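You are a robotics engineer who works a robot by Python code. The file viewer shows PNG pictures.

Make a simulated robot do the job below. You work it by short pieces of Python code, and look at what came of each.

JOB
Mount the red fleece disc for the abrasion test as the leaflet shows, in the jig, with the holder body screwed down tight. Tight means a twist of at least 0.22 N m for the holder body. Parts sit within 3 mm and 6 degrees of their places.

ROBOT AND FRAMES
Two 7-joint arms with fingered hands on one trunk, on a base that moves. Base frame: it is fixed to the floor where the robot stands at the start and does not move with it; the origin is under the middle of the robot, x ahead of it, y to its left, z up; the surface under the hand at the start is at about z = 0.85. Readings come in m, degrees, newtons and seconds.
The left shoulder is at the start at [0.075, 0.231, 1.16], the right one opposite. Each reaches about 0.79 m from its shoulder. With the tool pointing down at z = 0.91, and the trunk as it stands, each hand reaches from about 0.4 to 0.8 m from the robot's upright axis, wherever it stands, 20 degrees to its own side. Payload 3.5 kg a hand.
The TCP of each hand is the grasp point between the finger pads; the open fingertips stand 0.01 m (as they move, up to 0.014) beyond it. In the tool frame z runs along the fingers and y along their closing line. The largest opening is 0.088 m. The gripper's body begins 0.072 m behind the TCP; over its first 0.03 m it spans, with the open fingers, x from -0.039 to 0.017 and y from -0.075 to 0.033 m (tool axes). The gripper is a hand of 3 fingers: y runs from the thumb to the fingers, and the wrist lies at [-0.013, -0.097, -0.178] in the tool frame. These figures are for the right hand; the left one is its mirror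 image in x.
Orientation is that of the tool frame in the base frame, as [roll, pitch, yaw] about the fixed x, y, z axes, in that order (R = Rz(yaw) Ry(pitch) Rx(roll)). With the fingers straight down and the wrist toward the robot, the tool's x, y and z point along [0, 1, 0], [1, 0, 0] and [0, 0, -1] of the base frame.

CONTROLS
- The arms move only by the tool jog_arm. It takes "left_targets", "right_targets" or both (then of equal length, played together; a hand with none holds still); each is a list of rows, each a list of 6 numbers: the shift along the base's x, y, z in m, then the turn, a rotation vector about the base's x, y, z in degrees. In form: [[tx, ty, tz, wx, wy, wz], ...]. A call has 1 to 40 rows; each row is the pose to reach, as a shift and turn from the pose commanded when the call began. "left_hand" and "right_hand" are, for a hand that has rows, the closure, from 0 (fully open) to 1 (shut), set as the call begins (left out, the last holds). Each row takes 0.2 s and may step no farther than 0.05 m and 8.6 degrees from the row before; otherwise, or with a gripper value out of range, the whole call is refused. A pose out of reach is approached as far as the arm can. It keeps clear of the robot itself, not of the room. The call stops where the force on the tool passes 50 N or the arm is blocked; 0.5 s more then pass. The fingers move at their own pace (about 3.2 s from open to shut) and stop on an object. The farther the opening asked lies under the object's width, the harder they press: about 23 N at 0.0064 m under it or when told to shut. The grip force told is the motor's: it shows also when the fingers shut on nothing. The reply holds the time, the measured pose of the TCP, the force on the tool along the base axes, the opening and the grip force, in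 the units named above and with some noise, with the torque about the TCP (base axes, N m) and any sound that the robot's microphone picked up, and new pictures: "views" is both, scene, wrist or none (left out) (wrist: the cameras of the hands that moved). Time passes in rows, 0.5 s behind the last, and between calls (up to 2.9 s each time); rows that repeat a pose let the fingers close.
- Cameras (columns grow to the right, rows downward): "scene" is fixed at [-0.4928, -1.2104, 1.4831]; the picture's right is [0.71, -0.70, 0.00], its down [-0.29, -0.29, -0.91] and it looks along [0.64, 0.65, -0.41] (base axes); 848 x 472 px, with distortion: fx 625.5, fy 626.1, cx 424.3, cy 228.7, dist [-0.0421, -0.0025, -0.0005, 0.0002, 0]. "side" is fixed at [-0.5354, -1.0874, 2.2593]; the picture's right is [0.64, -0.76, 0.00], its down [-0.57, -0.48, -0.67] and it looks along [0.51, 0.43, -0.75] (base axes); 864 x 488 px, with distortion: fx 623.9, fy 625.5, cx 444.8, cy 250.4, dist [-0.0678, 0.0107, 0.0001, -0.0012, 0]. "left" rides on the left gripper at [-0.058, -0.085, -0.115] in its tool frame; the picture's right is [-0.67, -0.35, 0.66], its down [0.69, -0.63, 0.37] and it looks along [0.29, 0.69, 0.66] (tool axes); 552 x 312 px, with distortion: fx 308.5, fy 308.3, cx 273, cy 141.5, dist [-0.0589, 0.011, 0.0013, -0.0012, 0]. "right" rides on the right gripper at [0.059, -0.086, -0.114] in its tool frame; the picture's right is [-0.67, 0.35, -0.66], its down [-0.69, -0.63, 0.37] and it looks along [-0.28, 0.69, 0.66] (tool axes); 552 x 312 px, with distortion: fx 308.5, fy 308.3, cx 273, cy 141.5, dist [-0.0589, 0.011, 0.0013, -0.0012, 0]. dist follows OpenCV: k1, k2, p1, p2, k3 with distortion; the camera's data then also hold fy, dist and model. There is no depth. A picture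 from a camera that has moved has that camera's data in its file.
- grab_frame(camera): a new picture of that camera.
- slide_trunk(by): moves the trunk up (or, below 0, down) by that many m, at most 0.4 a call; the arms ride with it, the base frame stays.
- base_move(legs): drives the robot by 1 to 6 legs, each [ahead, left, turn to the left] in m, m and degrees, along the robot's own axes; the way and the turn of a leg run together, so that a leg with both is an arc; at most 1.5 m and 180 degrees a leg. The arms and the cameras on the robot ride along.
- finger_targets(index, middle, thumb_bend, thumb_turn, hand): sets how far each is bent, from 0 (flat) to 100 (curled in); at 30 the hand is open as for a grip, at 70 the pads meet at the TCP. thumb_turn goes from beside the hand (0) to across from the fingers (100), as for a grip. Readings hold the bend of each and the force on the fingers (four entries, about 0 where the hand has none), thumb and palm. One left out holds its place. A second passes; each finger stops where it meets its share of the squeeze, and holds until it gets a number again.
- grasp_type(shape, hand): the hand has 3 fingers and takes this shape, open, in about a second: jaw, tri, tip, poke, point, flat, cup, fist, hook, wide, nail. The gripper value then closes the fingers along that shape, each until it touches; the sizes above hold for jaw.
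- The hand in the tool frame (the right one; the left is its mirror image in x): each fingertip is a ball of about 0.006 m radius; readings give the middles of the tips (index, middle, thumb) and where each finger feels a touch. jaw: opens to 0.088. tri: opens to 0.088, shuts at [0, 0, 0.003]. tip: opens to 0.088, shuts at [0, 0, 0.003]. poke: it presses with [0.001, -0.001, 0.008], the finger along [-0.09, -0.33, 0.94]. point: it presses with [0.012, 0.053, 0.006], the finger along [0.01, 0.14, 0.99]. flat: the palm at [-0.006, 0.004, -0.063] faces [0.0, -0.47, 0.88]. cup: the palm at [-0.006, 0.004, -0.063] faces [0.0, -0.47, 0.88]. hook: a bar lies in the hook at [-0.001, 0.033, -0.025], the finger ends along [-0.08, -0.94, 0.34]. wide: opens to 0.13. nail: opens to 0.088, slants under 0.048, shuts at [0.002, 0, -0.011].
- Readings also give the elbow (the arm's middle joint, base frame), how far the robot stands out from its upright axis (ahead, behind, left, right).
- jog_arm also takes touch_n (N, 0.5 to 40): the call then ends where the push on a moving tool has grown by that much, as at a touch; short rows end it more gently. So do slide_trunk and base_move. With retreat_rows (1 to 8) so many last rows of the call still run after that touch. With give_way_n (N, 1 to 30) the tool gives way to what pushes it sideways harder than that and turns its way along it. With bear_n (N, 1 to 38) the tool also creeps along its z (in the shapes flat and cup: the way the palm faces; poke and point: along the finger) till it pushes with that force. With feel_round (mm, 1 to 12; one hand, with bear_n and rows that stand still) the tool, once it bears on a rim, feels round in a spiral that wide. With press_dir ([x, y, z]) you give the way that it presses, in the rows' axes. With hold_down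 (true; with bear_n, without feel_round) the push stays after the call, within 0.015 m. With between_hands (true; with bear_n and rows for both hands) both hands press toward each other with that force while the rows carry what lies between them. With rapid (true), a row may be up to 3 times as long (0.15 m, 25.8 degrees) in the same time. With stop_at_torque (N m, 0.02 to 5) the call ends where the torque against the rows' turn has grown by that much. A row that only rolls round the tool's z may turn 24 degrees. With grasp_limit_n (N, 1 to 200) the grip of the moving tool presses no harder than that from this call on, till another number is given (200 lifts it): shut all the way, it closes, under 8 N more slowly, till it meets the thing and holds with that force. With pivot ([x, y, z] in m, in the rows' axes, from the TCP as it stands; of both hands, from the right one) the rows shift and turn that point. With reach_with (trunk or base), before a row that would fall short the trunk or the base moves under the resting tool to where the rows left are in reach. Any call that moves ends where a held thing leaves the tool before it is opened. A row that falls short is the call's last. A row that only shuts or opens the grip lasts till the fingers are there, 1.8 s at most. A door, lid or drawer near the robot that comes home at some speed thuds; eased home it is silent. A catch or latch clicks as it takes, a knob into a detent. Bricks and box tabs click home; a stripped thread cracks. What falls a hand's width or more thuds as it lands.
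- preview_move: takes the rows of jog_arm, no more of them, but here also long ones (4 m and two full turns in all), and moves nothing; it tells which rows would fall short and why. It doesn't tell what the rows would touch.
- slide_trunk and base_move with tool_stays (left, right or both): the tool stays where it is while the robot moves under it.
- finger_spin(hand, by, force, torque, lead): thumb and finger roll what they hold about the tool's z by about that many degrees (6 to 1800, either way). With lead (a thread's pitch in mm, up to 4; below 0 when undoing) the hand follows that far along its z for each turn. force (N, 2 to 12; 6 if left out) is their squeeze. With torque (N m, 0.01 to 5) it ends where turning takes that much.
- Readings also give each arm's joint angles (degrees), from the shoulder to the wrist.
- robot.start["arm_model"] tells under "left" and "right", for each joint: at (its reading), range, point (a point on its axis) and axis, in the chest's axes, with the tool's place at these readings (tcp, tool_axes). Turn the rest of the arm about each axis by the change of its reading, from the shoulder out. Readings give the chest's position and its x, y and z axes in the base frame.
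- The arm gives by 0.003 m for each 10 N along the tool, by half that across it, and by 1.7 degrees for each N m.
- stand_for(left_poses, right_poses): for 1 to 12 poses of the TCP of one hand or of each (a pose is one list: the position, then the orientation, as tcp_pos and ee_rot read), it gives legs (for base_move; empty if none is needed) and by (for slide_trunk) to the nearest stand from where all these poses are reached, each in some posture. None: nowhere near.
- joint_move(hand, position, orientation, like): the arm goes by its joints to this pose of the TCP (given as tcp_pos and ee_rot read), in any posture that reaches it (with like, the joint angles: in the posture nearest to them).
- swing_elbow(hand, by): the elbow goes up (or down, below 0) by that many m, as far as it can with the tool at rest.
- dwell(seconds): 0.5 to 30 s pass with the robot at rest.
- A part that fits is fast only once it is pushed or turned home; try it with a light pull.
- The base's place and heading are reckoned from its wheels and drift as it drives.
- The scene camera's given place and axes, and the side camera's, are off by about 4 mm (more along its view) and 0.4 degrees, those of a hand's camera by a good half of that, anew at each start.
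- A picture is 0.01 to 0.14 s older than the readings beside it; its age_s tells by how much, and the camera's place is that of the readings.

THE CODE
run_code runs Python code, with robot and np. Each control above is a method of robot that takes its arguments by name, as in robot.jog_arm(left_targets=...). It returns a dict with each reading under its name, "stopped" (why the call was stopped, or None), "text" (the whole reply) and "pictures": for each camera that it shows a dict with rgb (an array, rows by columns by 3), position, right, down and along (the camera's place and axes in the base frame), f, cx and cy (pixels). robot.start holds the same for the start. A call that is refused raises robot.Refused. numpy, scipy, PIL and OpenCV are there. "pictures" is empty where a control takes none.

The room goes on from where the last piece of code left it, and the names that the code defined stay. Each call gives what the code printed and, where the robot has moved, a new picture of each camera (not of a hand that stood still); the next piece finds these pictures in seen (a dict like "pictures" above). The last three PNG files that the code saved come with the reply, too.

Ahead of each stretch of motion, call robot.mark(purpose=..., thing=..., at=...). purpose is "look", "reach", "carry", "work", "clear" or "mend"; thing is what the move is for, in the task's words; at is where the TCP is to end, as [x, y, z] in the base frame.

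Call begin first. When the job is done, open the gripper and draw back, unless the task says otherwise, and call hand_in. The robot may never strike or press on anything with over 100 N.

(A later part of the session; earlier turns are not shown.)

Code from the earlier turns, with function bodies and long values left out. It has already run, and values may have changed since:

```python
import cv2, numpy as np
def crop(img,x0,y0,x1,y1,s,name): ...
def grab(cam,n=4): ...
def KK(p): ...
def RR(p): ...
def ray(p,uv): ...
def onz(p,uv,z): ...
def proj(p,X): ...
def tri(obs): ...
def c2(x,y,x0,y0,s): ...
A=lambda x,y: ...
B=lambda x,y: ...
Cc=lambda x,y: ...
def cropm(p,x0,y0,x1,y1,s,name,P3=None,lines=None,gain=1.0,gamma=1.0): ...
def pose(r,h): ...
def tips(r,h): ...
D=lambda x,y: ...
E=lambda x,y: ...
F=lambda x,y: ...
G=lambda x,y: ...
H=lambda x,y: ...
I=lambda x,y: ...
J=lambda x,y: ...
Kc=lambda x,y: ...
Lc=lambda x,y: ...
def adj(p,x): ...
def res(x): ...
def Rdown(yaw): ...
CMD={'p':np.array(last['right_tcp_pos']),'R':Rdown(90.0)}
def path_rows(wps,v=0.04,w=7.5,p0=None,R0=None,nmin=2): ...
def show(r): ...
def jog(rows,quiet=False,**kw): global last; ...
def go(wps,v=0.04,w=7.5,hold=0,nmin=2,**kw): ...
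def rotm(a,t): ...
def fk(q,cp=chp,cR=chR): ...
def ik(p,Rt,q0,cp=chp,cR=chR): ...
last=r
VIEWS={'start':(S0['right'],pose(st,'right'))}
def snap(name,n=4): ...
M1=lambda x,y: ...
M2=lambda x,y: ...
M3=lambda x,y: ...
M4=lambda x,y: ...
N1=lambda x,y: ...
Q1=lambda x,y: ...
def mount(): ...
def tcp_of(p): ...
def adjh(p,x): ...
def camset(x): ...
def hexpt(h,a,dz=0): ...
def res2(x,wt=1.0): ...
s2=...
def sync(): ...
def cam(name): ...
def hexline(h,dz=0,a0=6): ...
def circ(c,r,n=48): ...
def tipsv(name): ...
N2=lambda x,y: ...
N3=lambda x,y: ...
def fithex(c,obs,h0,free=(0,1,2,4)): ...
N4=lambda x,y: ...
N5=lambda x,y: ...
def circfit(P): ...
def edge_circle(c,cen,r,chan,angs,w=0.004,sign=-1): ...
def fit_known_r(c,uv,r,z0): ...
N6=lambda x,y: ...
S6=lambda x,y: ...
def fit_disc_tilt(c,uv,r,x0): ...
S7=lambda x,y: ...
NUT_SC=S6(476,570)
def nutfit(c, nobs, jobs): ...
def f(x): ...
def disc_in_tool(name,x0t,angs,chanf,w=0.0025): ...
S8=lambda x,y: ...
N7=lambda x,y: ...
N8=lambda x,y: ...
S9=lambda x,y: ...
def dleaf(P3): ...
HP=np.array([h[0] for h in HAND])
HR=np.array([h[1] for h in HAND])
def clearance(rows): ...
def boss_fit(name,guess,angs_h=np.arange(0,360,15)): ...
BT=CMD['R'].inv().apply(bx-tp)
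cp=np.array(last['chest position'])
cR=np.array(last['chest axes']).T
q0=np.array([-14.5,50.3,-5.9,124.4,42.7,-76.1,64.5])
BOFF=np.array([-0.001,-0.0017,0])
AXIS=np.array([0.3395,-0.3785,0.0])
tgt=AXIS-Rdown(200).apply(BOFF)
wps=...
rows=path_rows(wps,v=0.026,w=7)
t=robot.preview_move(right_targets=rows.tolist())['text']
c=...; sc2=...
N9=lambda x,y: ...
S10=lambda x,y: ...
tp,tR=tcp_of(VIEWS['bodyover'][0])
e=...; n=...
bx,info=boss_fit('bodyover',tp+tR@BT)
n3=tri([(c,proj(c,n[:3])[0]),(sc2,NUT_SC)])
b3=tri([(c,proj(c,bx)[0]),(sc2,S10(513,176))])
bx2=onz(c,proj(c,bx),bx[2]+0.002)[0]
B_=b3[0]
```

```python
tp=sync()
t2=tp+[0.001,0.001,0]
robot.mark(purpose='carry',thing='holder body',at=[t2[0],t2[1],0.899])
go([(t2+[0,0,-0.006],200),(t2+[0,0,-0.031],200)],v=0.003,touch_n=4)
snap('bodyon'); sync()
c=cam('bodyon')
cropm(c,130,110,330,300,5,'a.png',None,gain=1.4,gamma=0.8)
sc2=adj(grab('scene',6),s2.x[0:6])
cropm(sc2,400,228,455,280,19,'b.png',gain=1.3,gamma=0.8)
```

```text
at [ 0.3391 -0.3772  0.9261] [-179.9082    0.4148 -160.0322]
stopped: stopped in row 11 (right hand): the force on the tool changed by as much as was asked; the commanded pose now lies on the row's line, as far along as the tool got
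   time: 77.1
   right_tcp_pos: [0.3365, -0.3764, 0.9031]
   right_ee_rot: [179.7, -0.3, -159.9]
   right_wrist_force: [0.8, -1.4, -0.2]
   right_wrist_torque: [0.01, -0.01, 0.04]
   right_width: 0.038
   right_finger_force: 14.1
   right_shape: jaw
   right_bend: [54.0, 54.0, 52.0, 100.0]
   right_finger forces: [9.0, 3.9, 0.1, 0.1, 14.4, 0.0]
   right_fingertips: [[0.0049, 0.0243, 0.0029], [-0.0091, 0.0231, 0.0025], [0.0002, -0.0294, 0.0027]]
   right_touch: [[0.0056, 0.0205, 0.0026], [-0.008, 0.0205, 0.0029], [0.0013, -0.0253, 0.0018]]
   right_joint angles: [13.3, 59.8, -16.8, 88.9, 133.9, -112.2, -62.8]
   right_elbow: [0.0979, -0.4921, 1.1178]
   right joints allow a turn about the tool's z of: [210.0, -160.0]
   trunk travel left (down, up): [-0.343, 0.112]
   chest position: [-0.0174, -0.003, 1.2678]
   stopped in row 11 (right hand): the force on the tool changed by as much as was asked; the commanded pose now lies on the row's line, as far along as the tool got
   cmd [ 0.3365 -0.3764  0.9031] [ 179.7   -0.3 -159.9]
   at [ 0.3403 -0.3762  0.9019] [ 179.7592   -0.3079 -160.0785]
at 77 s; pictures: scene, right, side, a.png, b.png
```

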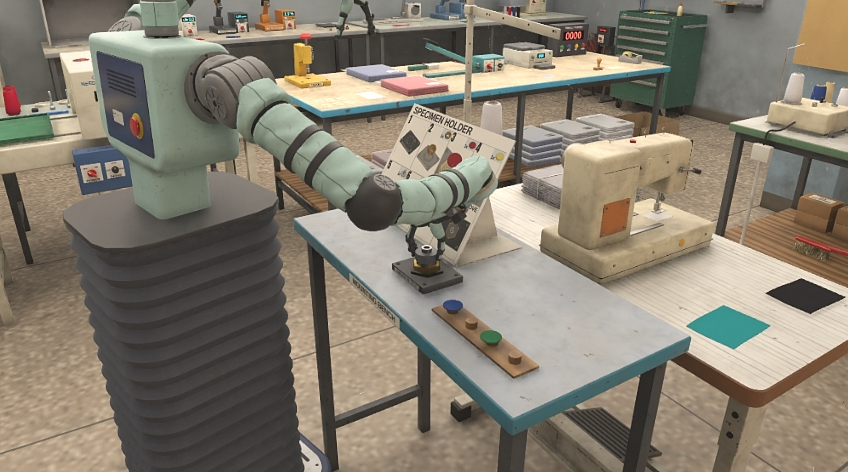

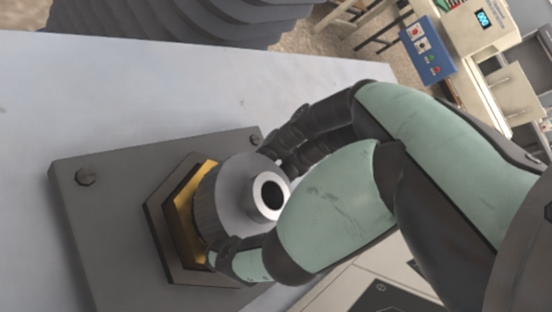

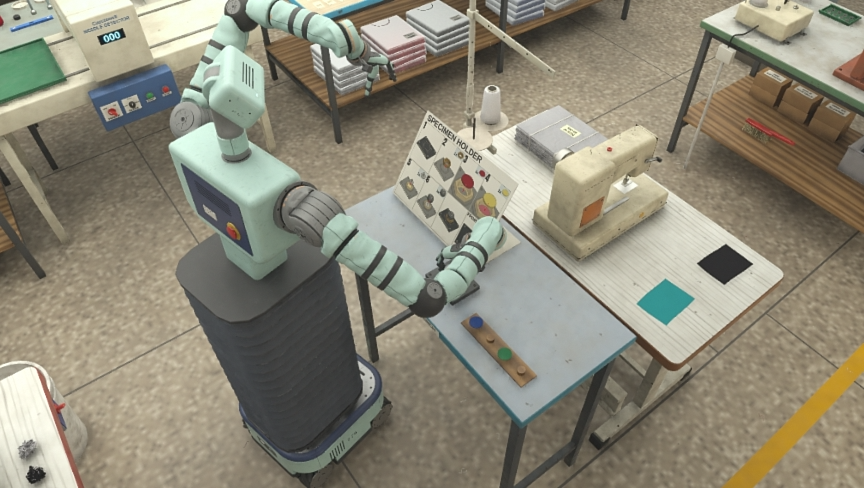

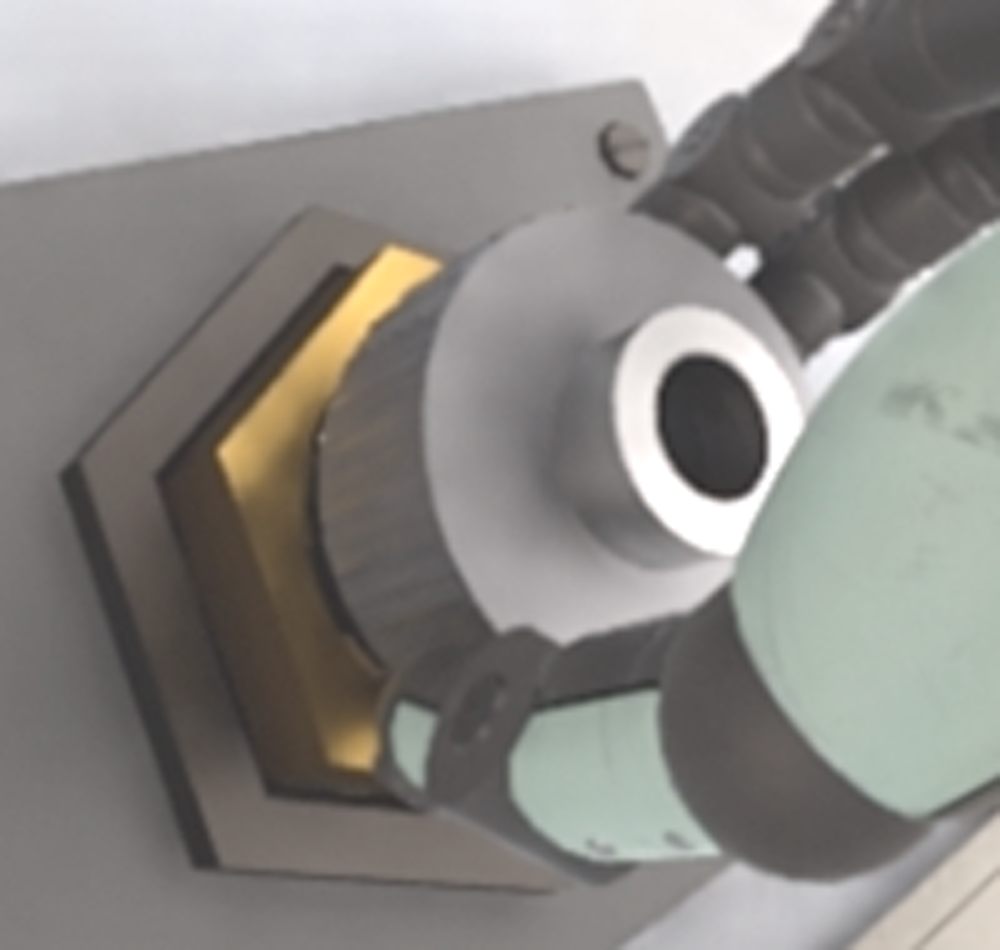

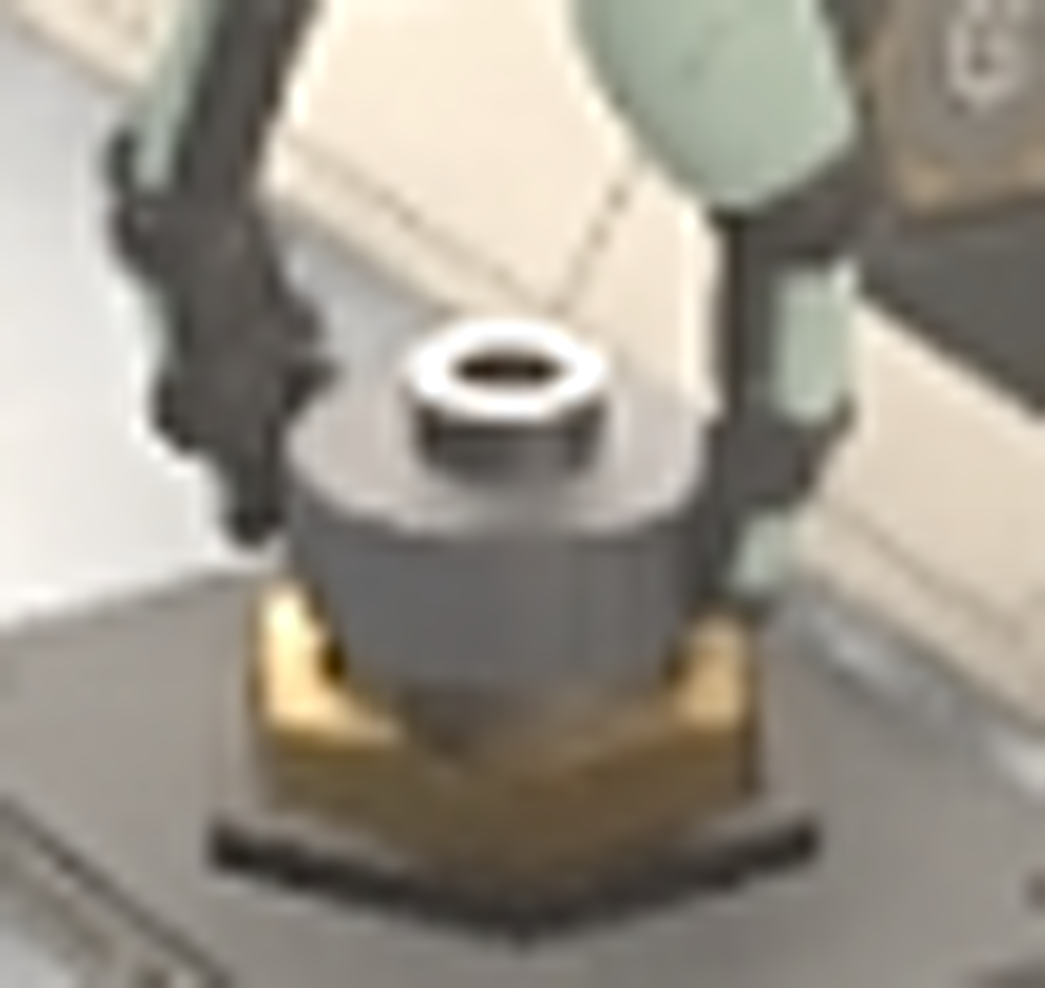

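```python
def boss_scene(p=None):
    p=adj(grab('scene',8),s2.x[0:6]) if p is None else p
    g=p['rgb'].astype(float).mean(2)
    big=cv2.resize(g[238:262,415:440],None,fx=20,fy=20,interpolation=cv2.INTER_CUBIC).astype(np.float32)
    return p,big
def body_height(name,yaw):
    # boss top above the nut's top, from the hand camera: hole centre ray against the nut's axis
    return None
N10=lambda x,y:c2(x,y,130,110,5)
tp,tR=tcp_of(VIEWS['bodyon'][0])
n,e=nutfit(c,[(N10(387,244),167),(N10(218,452),227),(N10(330,763),287)],[(N10(311,204),167),(N10(77,460),227),(N10(221,866),287)]); print(n,e)
bx,info=boss_fit('bodyon',tp+tR@BT)
n3=tri([(c,proj(c,n[:3])[0]),(sc2,NUT_SC)]); b3=tri([(c,proj(c,bx)[0]),(sc2,S10(508,370))]); print('boss over nut',b3[0]-n3[0])
SC_BODY0=sc2
def turn_rows(total,step=8.3,pre=0):
    n=int(np.ceil(abs(total)/step))+1; k=np.arange(n)+0.5; sp=np.minimum(1,np.minimum(k,n-k)/1.0+0.05)
    a=np.cumsum(sp)/sp.sum()*total
    return [[0,0,0,0,0,0]]*pre+[[0,0,0,0,0,float(x)] for x in a]
rows=turn_rows(-178,pre=2); print(len(rows),robot.preview_move(right_targets=rows)['text'].split('\n')[0])
if np.linalg.norm((b3[0]-n3[0])[:2])<0.002:
    robot.mark(purpose='work',thing='holder body',at=[0.340,-0.378,0.900])
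    pv=(tR@np.array([-0.001,-0.002,0])).tolist()
    jog(rows,bear_n=4,give_way_n=3,stop_at_torque=0.15,pivot=pv)
    snap('turn1'); sync()
    cropm(cam('turn1'),130,110,330,300,5,'a.png',None,gain=1.4,gamma=0.8)
    sc2=adj(grab('scene',6),s2.x[0:6])
    cropm(sc2,400,228,455,280,19,'b.png',gain=1.3,gamma=0.8)
```

```text
[ 0.3404 -0.3787  0.8828  0.752 ] 0.2638708493050242
boss over nut [0.0003 0.0003 0.0363]
25 every row is in reach
stopped: None
   time: 82.6
   right_tcp_pos: [0.3404, -0.3809, 0.9012]
   right_ee_rot: [-180.0, -0.3, 21.7]
   right_wrist_force: [-1.6, -1.9, 1.4]
   right_wrist_torque: [0.0, 0.01, 0.03]
   right_width: 0.0377
   right_finger_force: 13.9
   right_shape: jaw
   right_bend: [54.0, 54.0, 54.0, 100.0]
   right_finger forces: [9.4, 5.1, 0.1, 0.0, 13.9, 0.1]
   right_fingertips: [[0.0049, 0.0243, 0.0029], [-0.0091, 0.0231, 0.0025], [-0.0009, -0.029, 0.0019]]
   right_touch: [[0.0049, 0.0209, 0.0018], [-0.0076, 0.0206, 0.0022], [0.0001, -0.0253, 0.0026]]
   right_joint angles: [-2.2, 6.6, 6.3, 122.4, 17.2, -123.4, 97.2]
   right_elbow: [0.0237, -0.278, 0.9663]
   right joints allow a turn about the tool's z of: [40.0, -340.0]
   trunk travel left (down, up): [-0.343, 0.112]
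   chest position: [-0.0185, -0.0013, 1.2677]
   cmd [ 0.3404 -0.3809  0.9012] [-180.    -0.3   21.7]
   at [ 0.341  -0.3795  0.8997] [179.9773  -0.3807  21.6496]
at 83 s; pictures: scene, right, side, a.png, b.png
```

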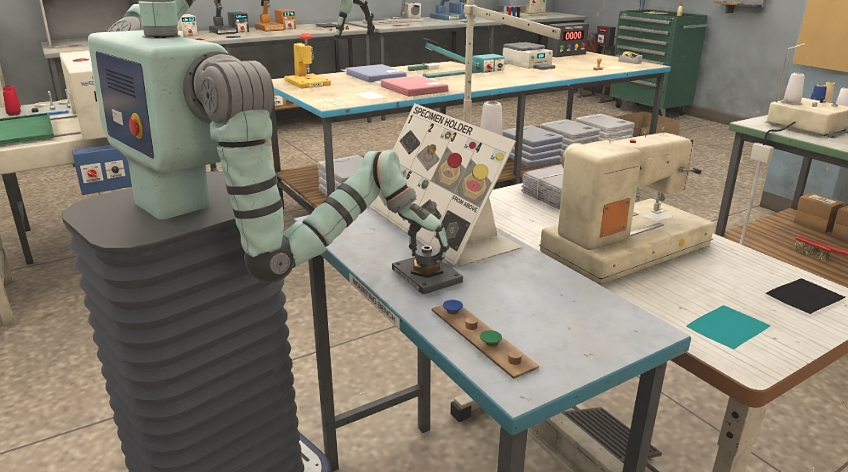

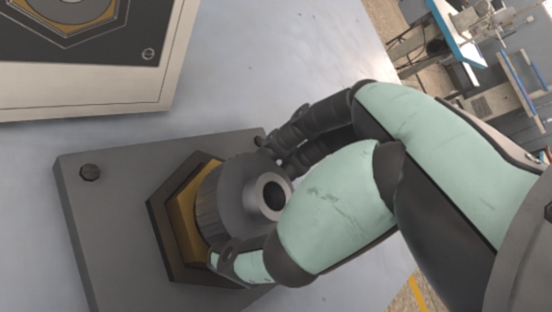

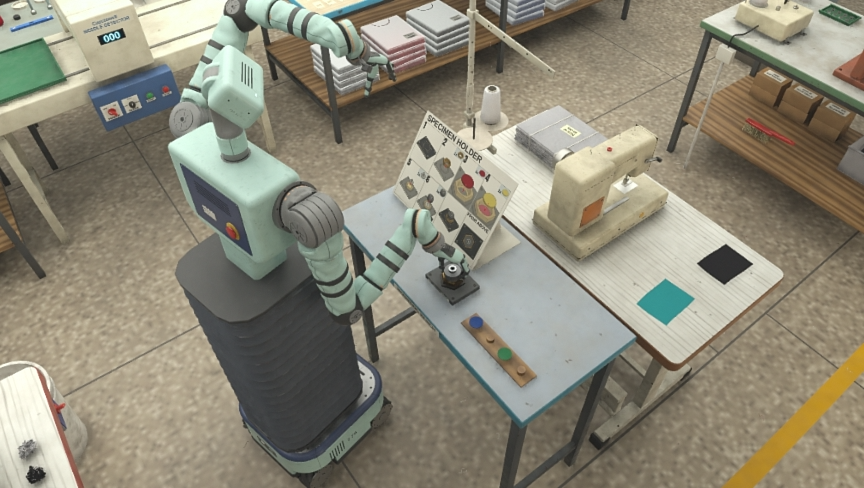

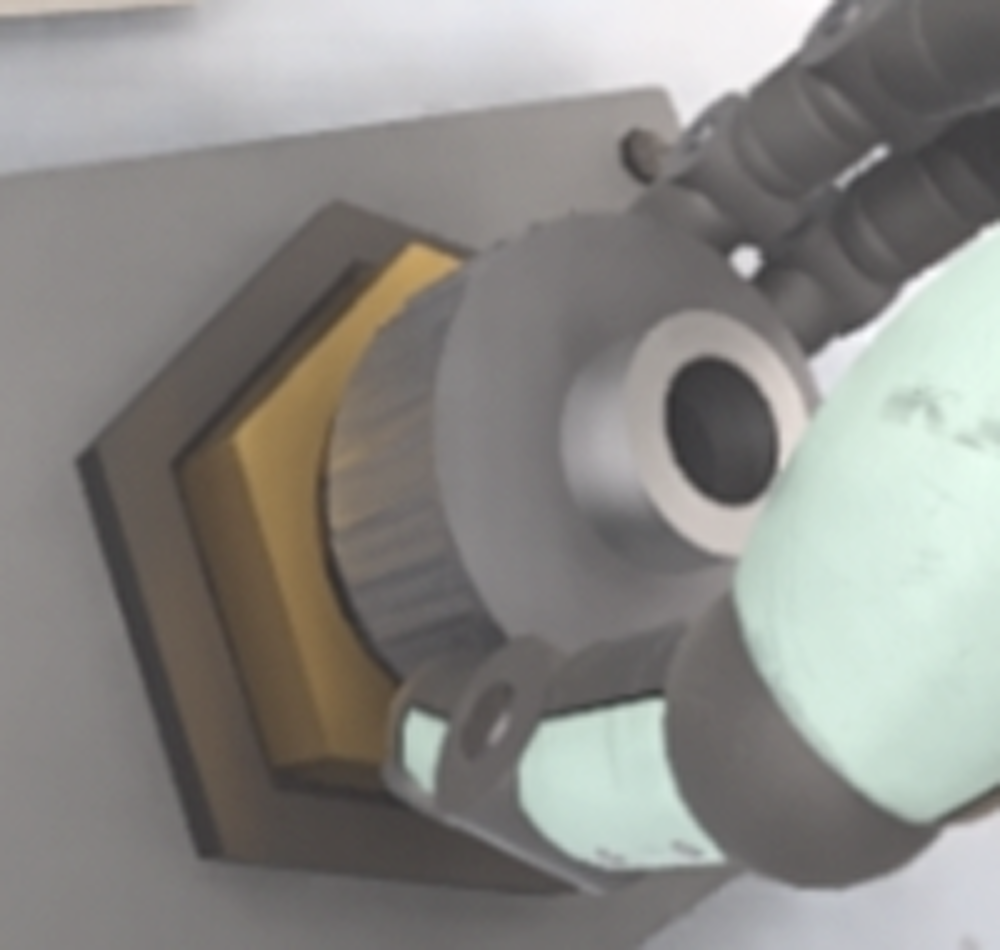

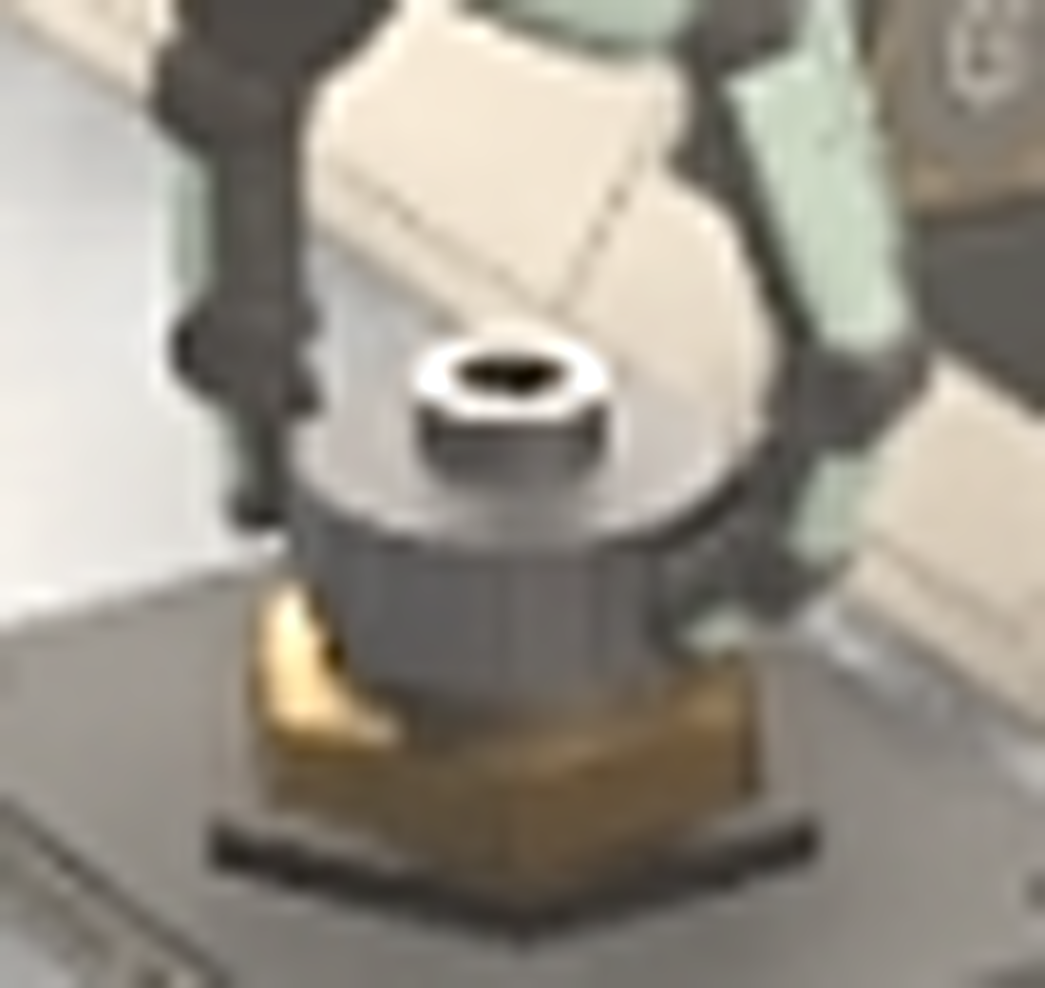

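```python
def cur_yaw():
    y=CMD['R'].as_euler('xyz',degrees=True)[2]; return y+360 if y<-60 else y
def rewind(shift,to=212):
    tot=to-cur_yaw(); s=list(shift)
    rows=[[s[0]*k,s[1]*k,s[2]*kz,0,0,0] for k,kz in ((0,0.6),(0.2,1),(0.6,1),(1,1))]+[s+r[3:] for r in turn_rows(tot,step=17)]
    t=robot.preview_move(right_targets=rows)['text']
    if 'every row' not in t: print(t); return None
    return jog(rows,right_hand=0.27)
tp=sync()
robot.mark(purpose='work',thing='holder body',at=[0.3395,-0.378,0.900])
sh=CMD['R'].apply([-0.001,-0.002,0]); sh[2]=0.001
r=rewind(sh); sync()
snap('re1')
c=cam('re1'); tp,tR=tcp_of(VIEWS['re1'][0])
bx,info=boss_fit('re1',tp+tR@BT); print('boss in tool',tR.T@(bx-tp),info)
cropm(c,130,110,330,300,5,'a.png',tipsv('re1'),[circ(bx,0.0069)],gain=1.4,gamma=0.8)
sc2=adj(grab('scene',6),s2.x[0:6])
cropm(sc2,400,228,455,280,19,'b.png',tipsv('re1'),gain=1.3,gamma=0.8)
```

```text
at [ 0.341  -0.3795  0.8997] [179.9773  -0.3807  21.6496]
stopped: None
   time: 87.7
   right_tcp_pos: [0.3387, -0.3791, 0.8991]
   right_ee_rot: [179.7, 0.1, -147.8]
   right_wrist_force: [-0.1, -0.4, -0.3]
   right_wrist_torque: [-0.03, 0.0, -0.01]
   right_width: 0.0645
   right_finger_force: 0.0
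   right_shape: jaw
   right_bend: [41.0, 41.0, 40.0, 99.0]
   right_finger forces: [0.1, 0.1, 0.0, 0.0, 0.0, 0.0]
   right_fingertips: [[0.0039, 0.0377, 0.0035], [-0.0083, 0.0377, 0.0047], [0.0008, -0.0394, 0.0026]]
   right_joint angles: [20.3, 64.0, -28.5, 86.4, 138.4, -112.6, -73.3]
   right_elbow: [0.1231, -0.4981, 1.1434]
   right joints allow a turn about the tool's z of: [240.0, -150.0]
   trunk travel left (down, up): [-0.343, 0.112]
   chest position: [-0.0161, -0.002, 1.2683]
   cmd [ 0.3393 -0.378   0.9007] [ 179.9773   -0.3807 -148.    ]
   at [ 0.3395 -0.3771  0.9006] [ 179.6972    0.1212 -147.7283]
boss in tool [-0.0017  0.0015 -0.0138] (np.float64(0.006978046189794335), np.float64(5.1903133367203465e-05))
at 88 s; pictures: scene, right, side, a.png, b.png
```

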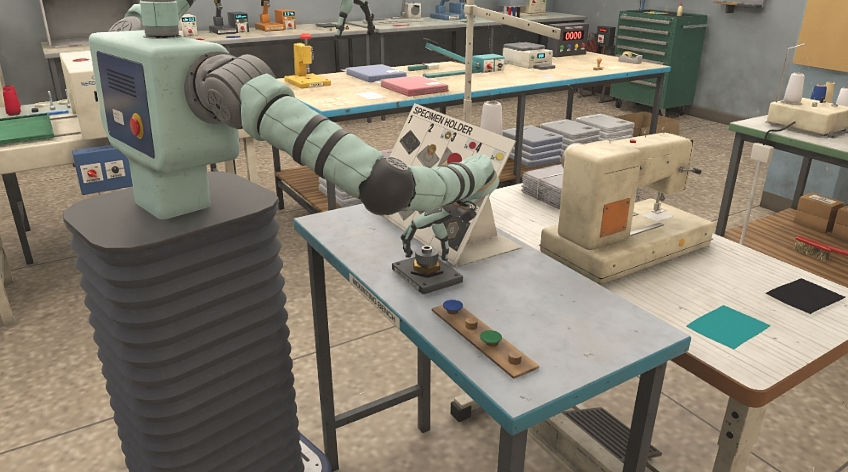

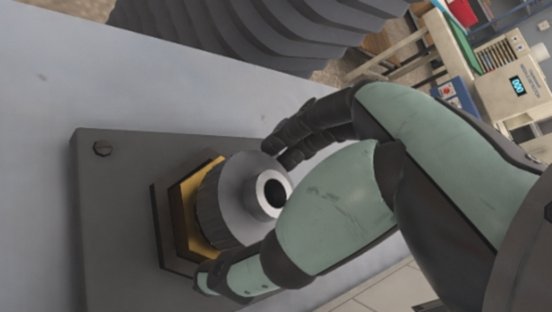

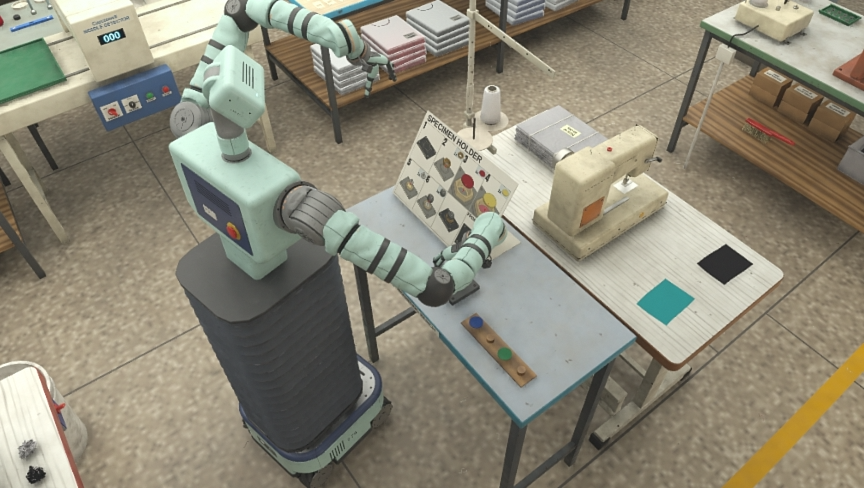

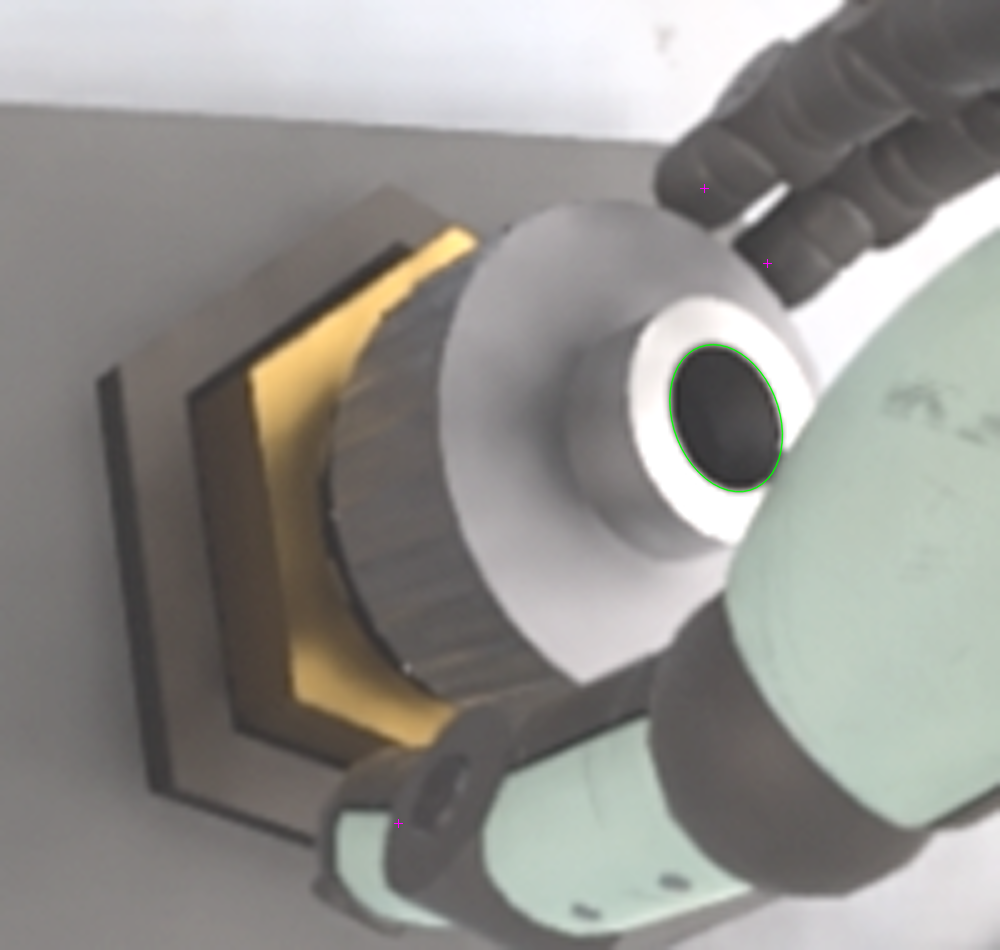

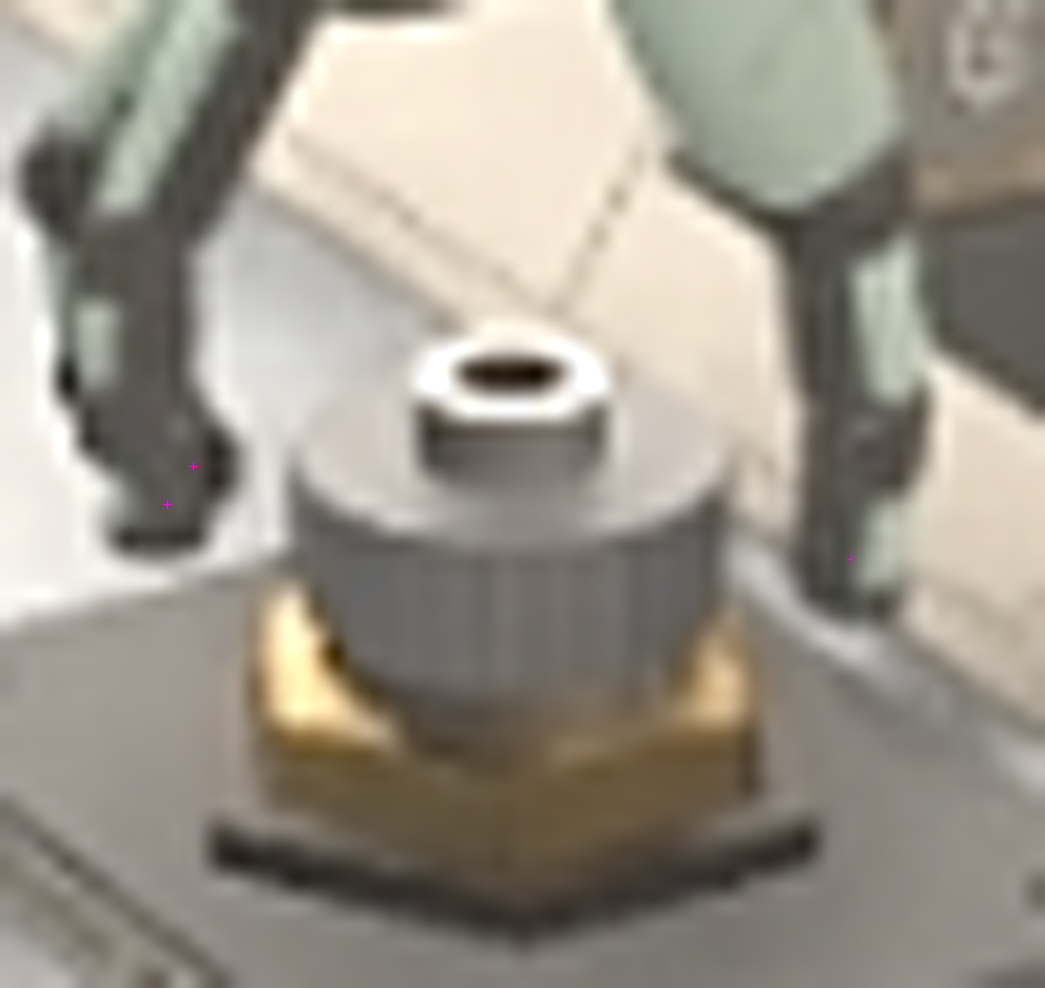

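```python
def hole_row(p):
    g=p['rgb'].astype(float).mean(2)
    big=cv2.resize(g[240:258,418:436],None,fx=20,fy=20,interpolation=cv2.INTER_CUBIC)
    m=(big<150).astype(np.uint8); nl,lab,stt,cen=cv2.connectedComponentsWithStats(m)
    best=[i for i in range(1,nl) if 1500<stt[i,4]<9000 and abs(cen[i,0]-180)<50]
    if not best: return None
    i=best[0]; w=(170-big).clip(0)*(lab==i); yy,xx=np.mgrid[:big.shape[0],:big.shape[1]]
    uv=c2((w*xx).sum()/w.sum(),(w*yy).sum()/w.sum(),418,240,20)
    zz=np.linspace(0.9,0.95,501); P3=np.c_[np.full(501,0.3405),np.full(501,-0.3772),zz]; q=proj(p,P3)
    return round(uv[0],2),round(float(np.interp(-uv[1],-q[:,1],zz)),4)
print('boss z: set on',hole_row(SC_BODY0),'now',hole_row(sc2))
def brief(r):
    print(r['stopped'],'|',r['time'],r['right_tcp_pos'],r['right_ee_rot'],'F',r['right_wrist_force'],'T',r['right_wrist_torque'],'w',r['right_width'],r['right_finger forces'],r.get('right_touch'),[l for l in r['text'].split('\n') if 'sound' in l or 'heard' in l or 'mean' in l])
robot.mark(purpose='work',thing='holder body',at=[0.3395,-0.378,0.899])
r=jog([[0,0,0,0,0,0]]*2,quiet=True,right_hand=1.0,grasp_limit_n=14); brief(r)
tc=np.array(r['right_touch']); cy=(tc[:2,1].mean()+0.0008+tc[2,1])/2; print('centre y',cy)
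if np.linalg.norm(r['right_wrist_force'][:2])<8 and min(r['right_finger forces'][0],r['right_finger forces'][4])>3:
    sync()
    r=jog(turn_rows(-180),bear_n=4,give_way_n=3,stop_at_torque=0.15,pivot=CMD['R'].apply([-0.001,cy,0]).tolist())
    snap('turn2'); sync()
    sc2=adj(grab('scene',6),s2.x[0:6]); print('boss z',hole_row(sc2))
    cropm(sc2,400,228,455,280,19,'b.png',gain=1.3,gamma=0.8)
```

```text
boss z: set on (np.float64(428.39), 0.9249) now (np.float64(428.42), 0.9249)
None | 89.3 [0.3385, -0.3796, 0.8993] [179.6, 0.0, -147.9] F [-0.6, 0.7, 0.8] T [-0.02, -0.02, 0.04] w 0.0393 [8.0, 5.6, 0.0, 0.0, 12.8, 0.0] [[0.0033, 0.0225, 0.0023], [-0.0088, 0.0225, 0.0044], [-0.0008, -0.0243, 0.002]] ['left_mean force: [-0.05, -0.17, -0.02]', 'right_mean force: [-0.51, 0.21, 0.0]']
centre y -0.0005000000000000004
   at [ 0.3392 -0.3776  0.9008] [ 179.7574   -0.0186 -147.8419]
stopped: None
   time: 94.3
   right_tcp_pos: [0.3408, -0.3786, 0.8998]
   right_ee_rot: [-179.9, -0.1, 32.1]
   right_wrist_force: [-0.9, -2.3, 4.8]
   right_wrist_torque: [-0.02, 0.02, 0.06]
   right_width: 0.0383
   right_finger_force: 14.3
   right_shape: jaw
   right_bend: [52.0, 52.0, 52.0, 100.0]
   right_finger forces: [8.8, 6.9, 0.0, 0.0, 13.3, 0.0]
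   right_fingertips: [[0.005, 0.0252, 0.0029], [-0.0107, 0.0261, 0.0027], [-0.0008, -0.0279, 0.0026]]
   right_touch: [[0.0038, 0.022, 0.0026], [-0.0093, 0.0221, 0.0038], [-0.0013, -0.0249, 0.0024]]
   right_joint angles: [-5.4, 21.6, -1.1, 124.2, 30.3, -121.2, 101.9]
   right_elbow: [0.0101, -0.3502, 0.9853]
   right joints allow a turn about the tool's z of: [60.0, -330.0]
   trunk travel left (down, up): [-0.343, 0.112]
   chest position: [-0.0187, -0.0014, 1.2669]
   cmd [ 0.3408 -0.3786  0.8998] [-179.9   -0.1   32.1]
   at [ 0.3414 -0.3789  0.8999] [-179.8894   -0.1031   32.1879]
boss z (np.float64(426.54), 0.9146)
at 94 s; pictures: scene, right, side, b.png
```

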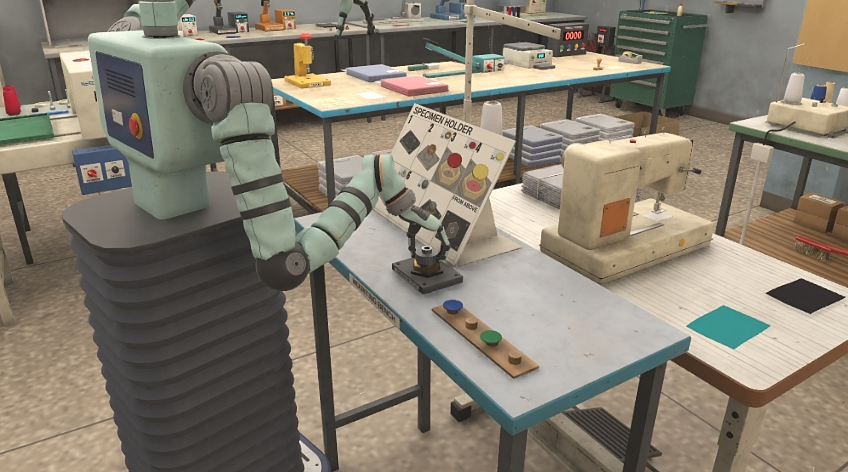

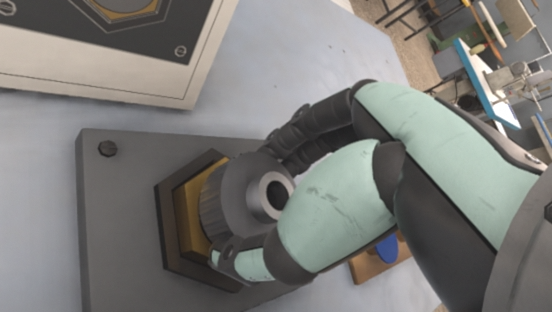

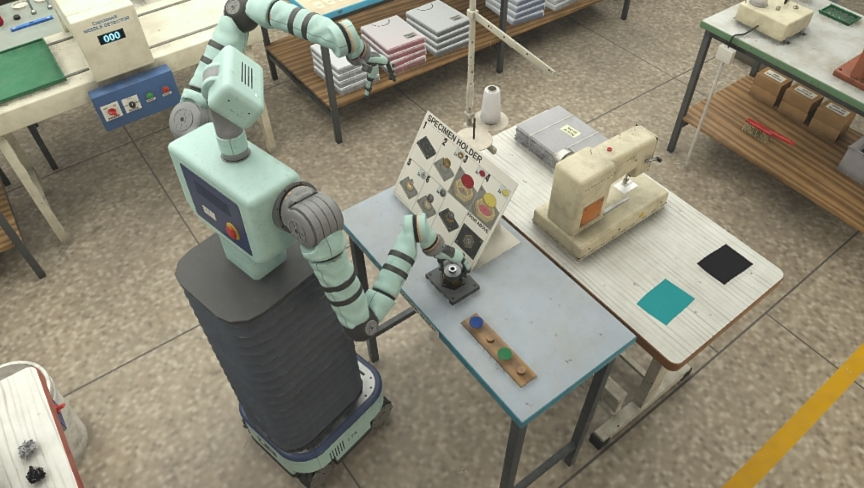

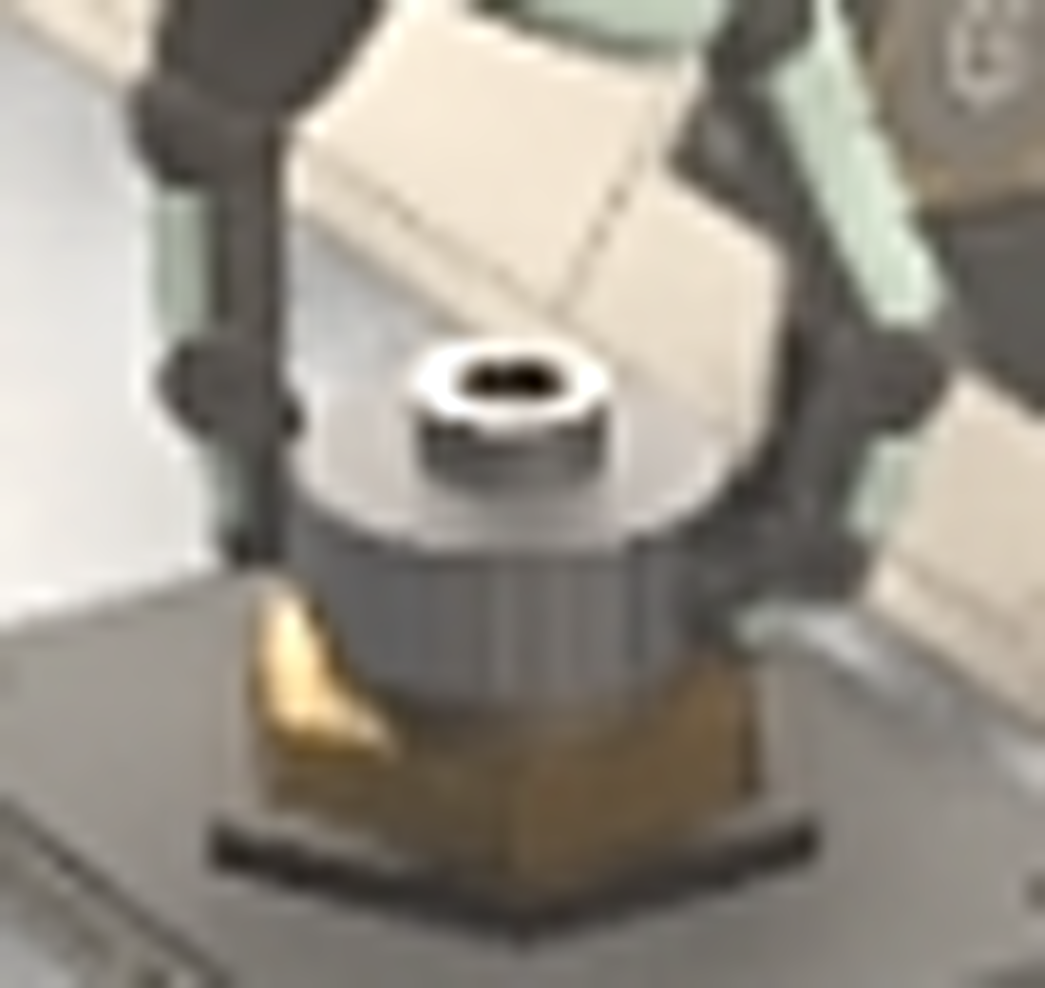

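```python
def hole_row(p):
    g=p['rgb'].astype(float).mean(2)
    big=cv2.resize(g[240:258,418:436],None,fx=20,fy=20,interpolation=cv2.INTER_CUBIC)
    m=(big<150).astype(np.uint8); nl,lab,stt,cen=cv2.connectedComponentsWithStats(m)
    best=[i for i in range(1,nl) if 1500<stt[i,4]<9000 and abs(cen[i,0]-180)<15 and 130<cen[i,1]<230]
    if not best: return None
    i=best[0]; w=(170-big).clip(0)*(lab==i); yy,xx=np.mgrid[:big.shape[0],:big.shape[1]]
    uv=c2((w*xx).sum()/w.sum(),(w*yy).sum()/w.sum(),418,240,20)
    zz=np.linspace(0.9,0.95,501); P3=np.c_[np.full(501,0.3405),np.full(501,-0.3772),zz]; q=proj(p,P3)
    return round(float(uv[0]),2),round(float(np.interp(-uv[1],-q[:,1],zz)),4)
print('boss z: set on',hole_row(SC_BODY0),'now',hole_row(sc2))
OFF=np.array([-0.001,-0.0005,0])
def cycle(name):
    global sc2
    sync(); sh=2*CMD['R'].apply(OFF); sh[2]=0.0008
    r=rewind_q(sh)
    if r is None or r['stopped']: return False
    snap(name+'o',2); tp,tR=tcp_of(VIEWS[name+'o'][0]); bx,info=boss_fit(name+'o',tp+tR@BT); e=tR.T@(bx-tp)-[-0.0017,0.0015,-0.0138]; print('   centring',e,info[0])
    if np.linalg.norm(e)>0.003: return False
    r=jog([[0,0,0,0,0,0]],quiet=True,right_hand=1.0,grasp_limit_n=14); brief(r)
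    if np.linalg.norm(r['right_wrist_force'][:2])>8 or min(r['right_finger forces'][0],r['right_finger forces'][4])<3: return False
    sync()
    r=jog(turn_rows(-180),quiet=True,bear_n=4,give_way_n=3,stop_at_torque=0.15,pivot=CMD['R'].apply(OFF).tolist()); brief(r)
    sc2=adj(grab('scene',6),s2.x[0:6]); print('boss z',hole_row(sc2))
    if r['stopped']: show(r)
    return not r['stopped']
def rewind_q(shift,to=212):
    tot=to-cur_yaw(); s=list(shift)
    rows=[[s[0]*k,s[1]*k,s[2]*kz,0,0,0] for k,kz in ((0,0.6),(0.2,1),(0.6,1),(1,1))]+[s+r[3:] for r in turn_rows(tot,step=17)]
    t=robot.preview_move(right_targets=rows)['text']
    if 'every row' not in t: print(t); return None
    r=jog(rows,quiet=True,right_hand=0.27); brief(r); return r
robot.mark(purpose='work',thing='holder body',at=[0.340,-0.378,0.898])
ok=cycle('t3')
if ok and abs(last['right_wrist_torque'][2])<0.12: ok=cycle('t4')
cropm(sc2,400,228,455,280,19,'b.png',gain=1.3,gamma=0.8)
```

```text
boss z: set on (426.21, 0.916) now (426.54, 0.9146)
   at [ 0.3414 -0.3789  0.8999] [-179.8894   -0.1031   32.1879]
None | 99.2 [0.3389, -0.3791, 0.8988] [179.6, 0.2, -147.8] F [-0.3, -0.6, -0.4] T [0.01, -0.02, 0.02] w 0.0652 [0.0, 0.0, 0.0, 0.0, 0.0, 0.0] None []
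   centring [-0.0008  0.0019  0.    ] 0.0070513496206602196
None | 101.1 [0.3388, -0.3782, 0.8984] [179.6, 0.1, -148.0] F [-1.4, 0.9, -1.2] T [-0.03, 0.03, -0.01] w 0.0394 [7.1, 5.7, 0.1, 0.0, 11.3, 0.1] [[0.0044, 0.023, 0.0021], [-0.0096, 0.0218, 0.0034], [0.0001, -0.0242, 0.0039]] ['left_mean force: [0.07, 0.08, -0.07]', 'right_mean force: [-0.5, 0.62, 0.15]']
   at [ 0.3387 -0.3769  0.8987] [ 179.6222    0.1106 -148.1326]
None | 106.1 [0.3413, -0.3801, 0.8961] [179.9, -0.1, 32.2] F [-0.7, -2.8, 3.7] T [-0.03, -0.02, 0.04] w 0.0382 [7.8, 6.9, 0.1, 0.0, 13.6, 0.1] [[0.0041, 0.0215, 0.0033], [-0.0086, 0.0216, 0.0045], [-0.0014, -0.0247, 0.0026]] []
boss z (426.38, 0.9139)
   at [ 0.3418 -0.3795  0.896 ] [179.6768  -0.1463  32.263 ]
None | 111.2 [0.338, -0.3785, 0.8957] [179.9, 0.1, -148.1] F [-0.5, -0.7, 0.6] T [0.03, 0.06, -0.01] w 0.0628 [0.1, 0.1, 0.1, 0.0, 0.1, 0.0] None []
   centring [-0.0013 -0.0002 -0.    ] 0.006709397034317071
None | 112.8 [0.3384, -0.3792, 0.8957] [-179.9, -0.1, -148.3] F [-0.7, -0.8, -0.3] T [-0.01, 0.01, 0.03] w 0.0395 [7.9, 4.7, 0.0, 0.0, 13.4, 0.0] [[0.0046, 0.023, 0.0029], [-0.0089, 0.0219, 0.004], [0.0007, -0.0228, 0.0016]] ['left_mean force: [-0.25, -0.01, 0.09]', 'right_mean force: [-0.34, 0.04, 0.06]']
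   at [ 0.34   -0.3783  0.8942] [-179.894    -0.1791 -148.2962]
None | 117.9 [0.3411, -0.3775, 0.8932] [-180.0, -0.2, 31.7] F [1.5, -0.9, 3.5] T [-0.02, -0.01, 0.03] w 0.0383 [9.0, 5.9, 0.1, 0.1, 13.3, 0.0] [[0.004, 0.0227, 0.0042], [-0.0089, 0.0222, 0.0043], [-0.0014, -0.023, 0.0021]] []
boss z (426.32, 0.9129)
at 118 s; pictures: scene, right, side, b.png
```

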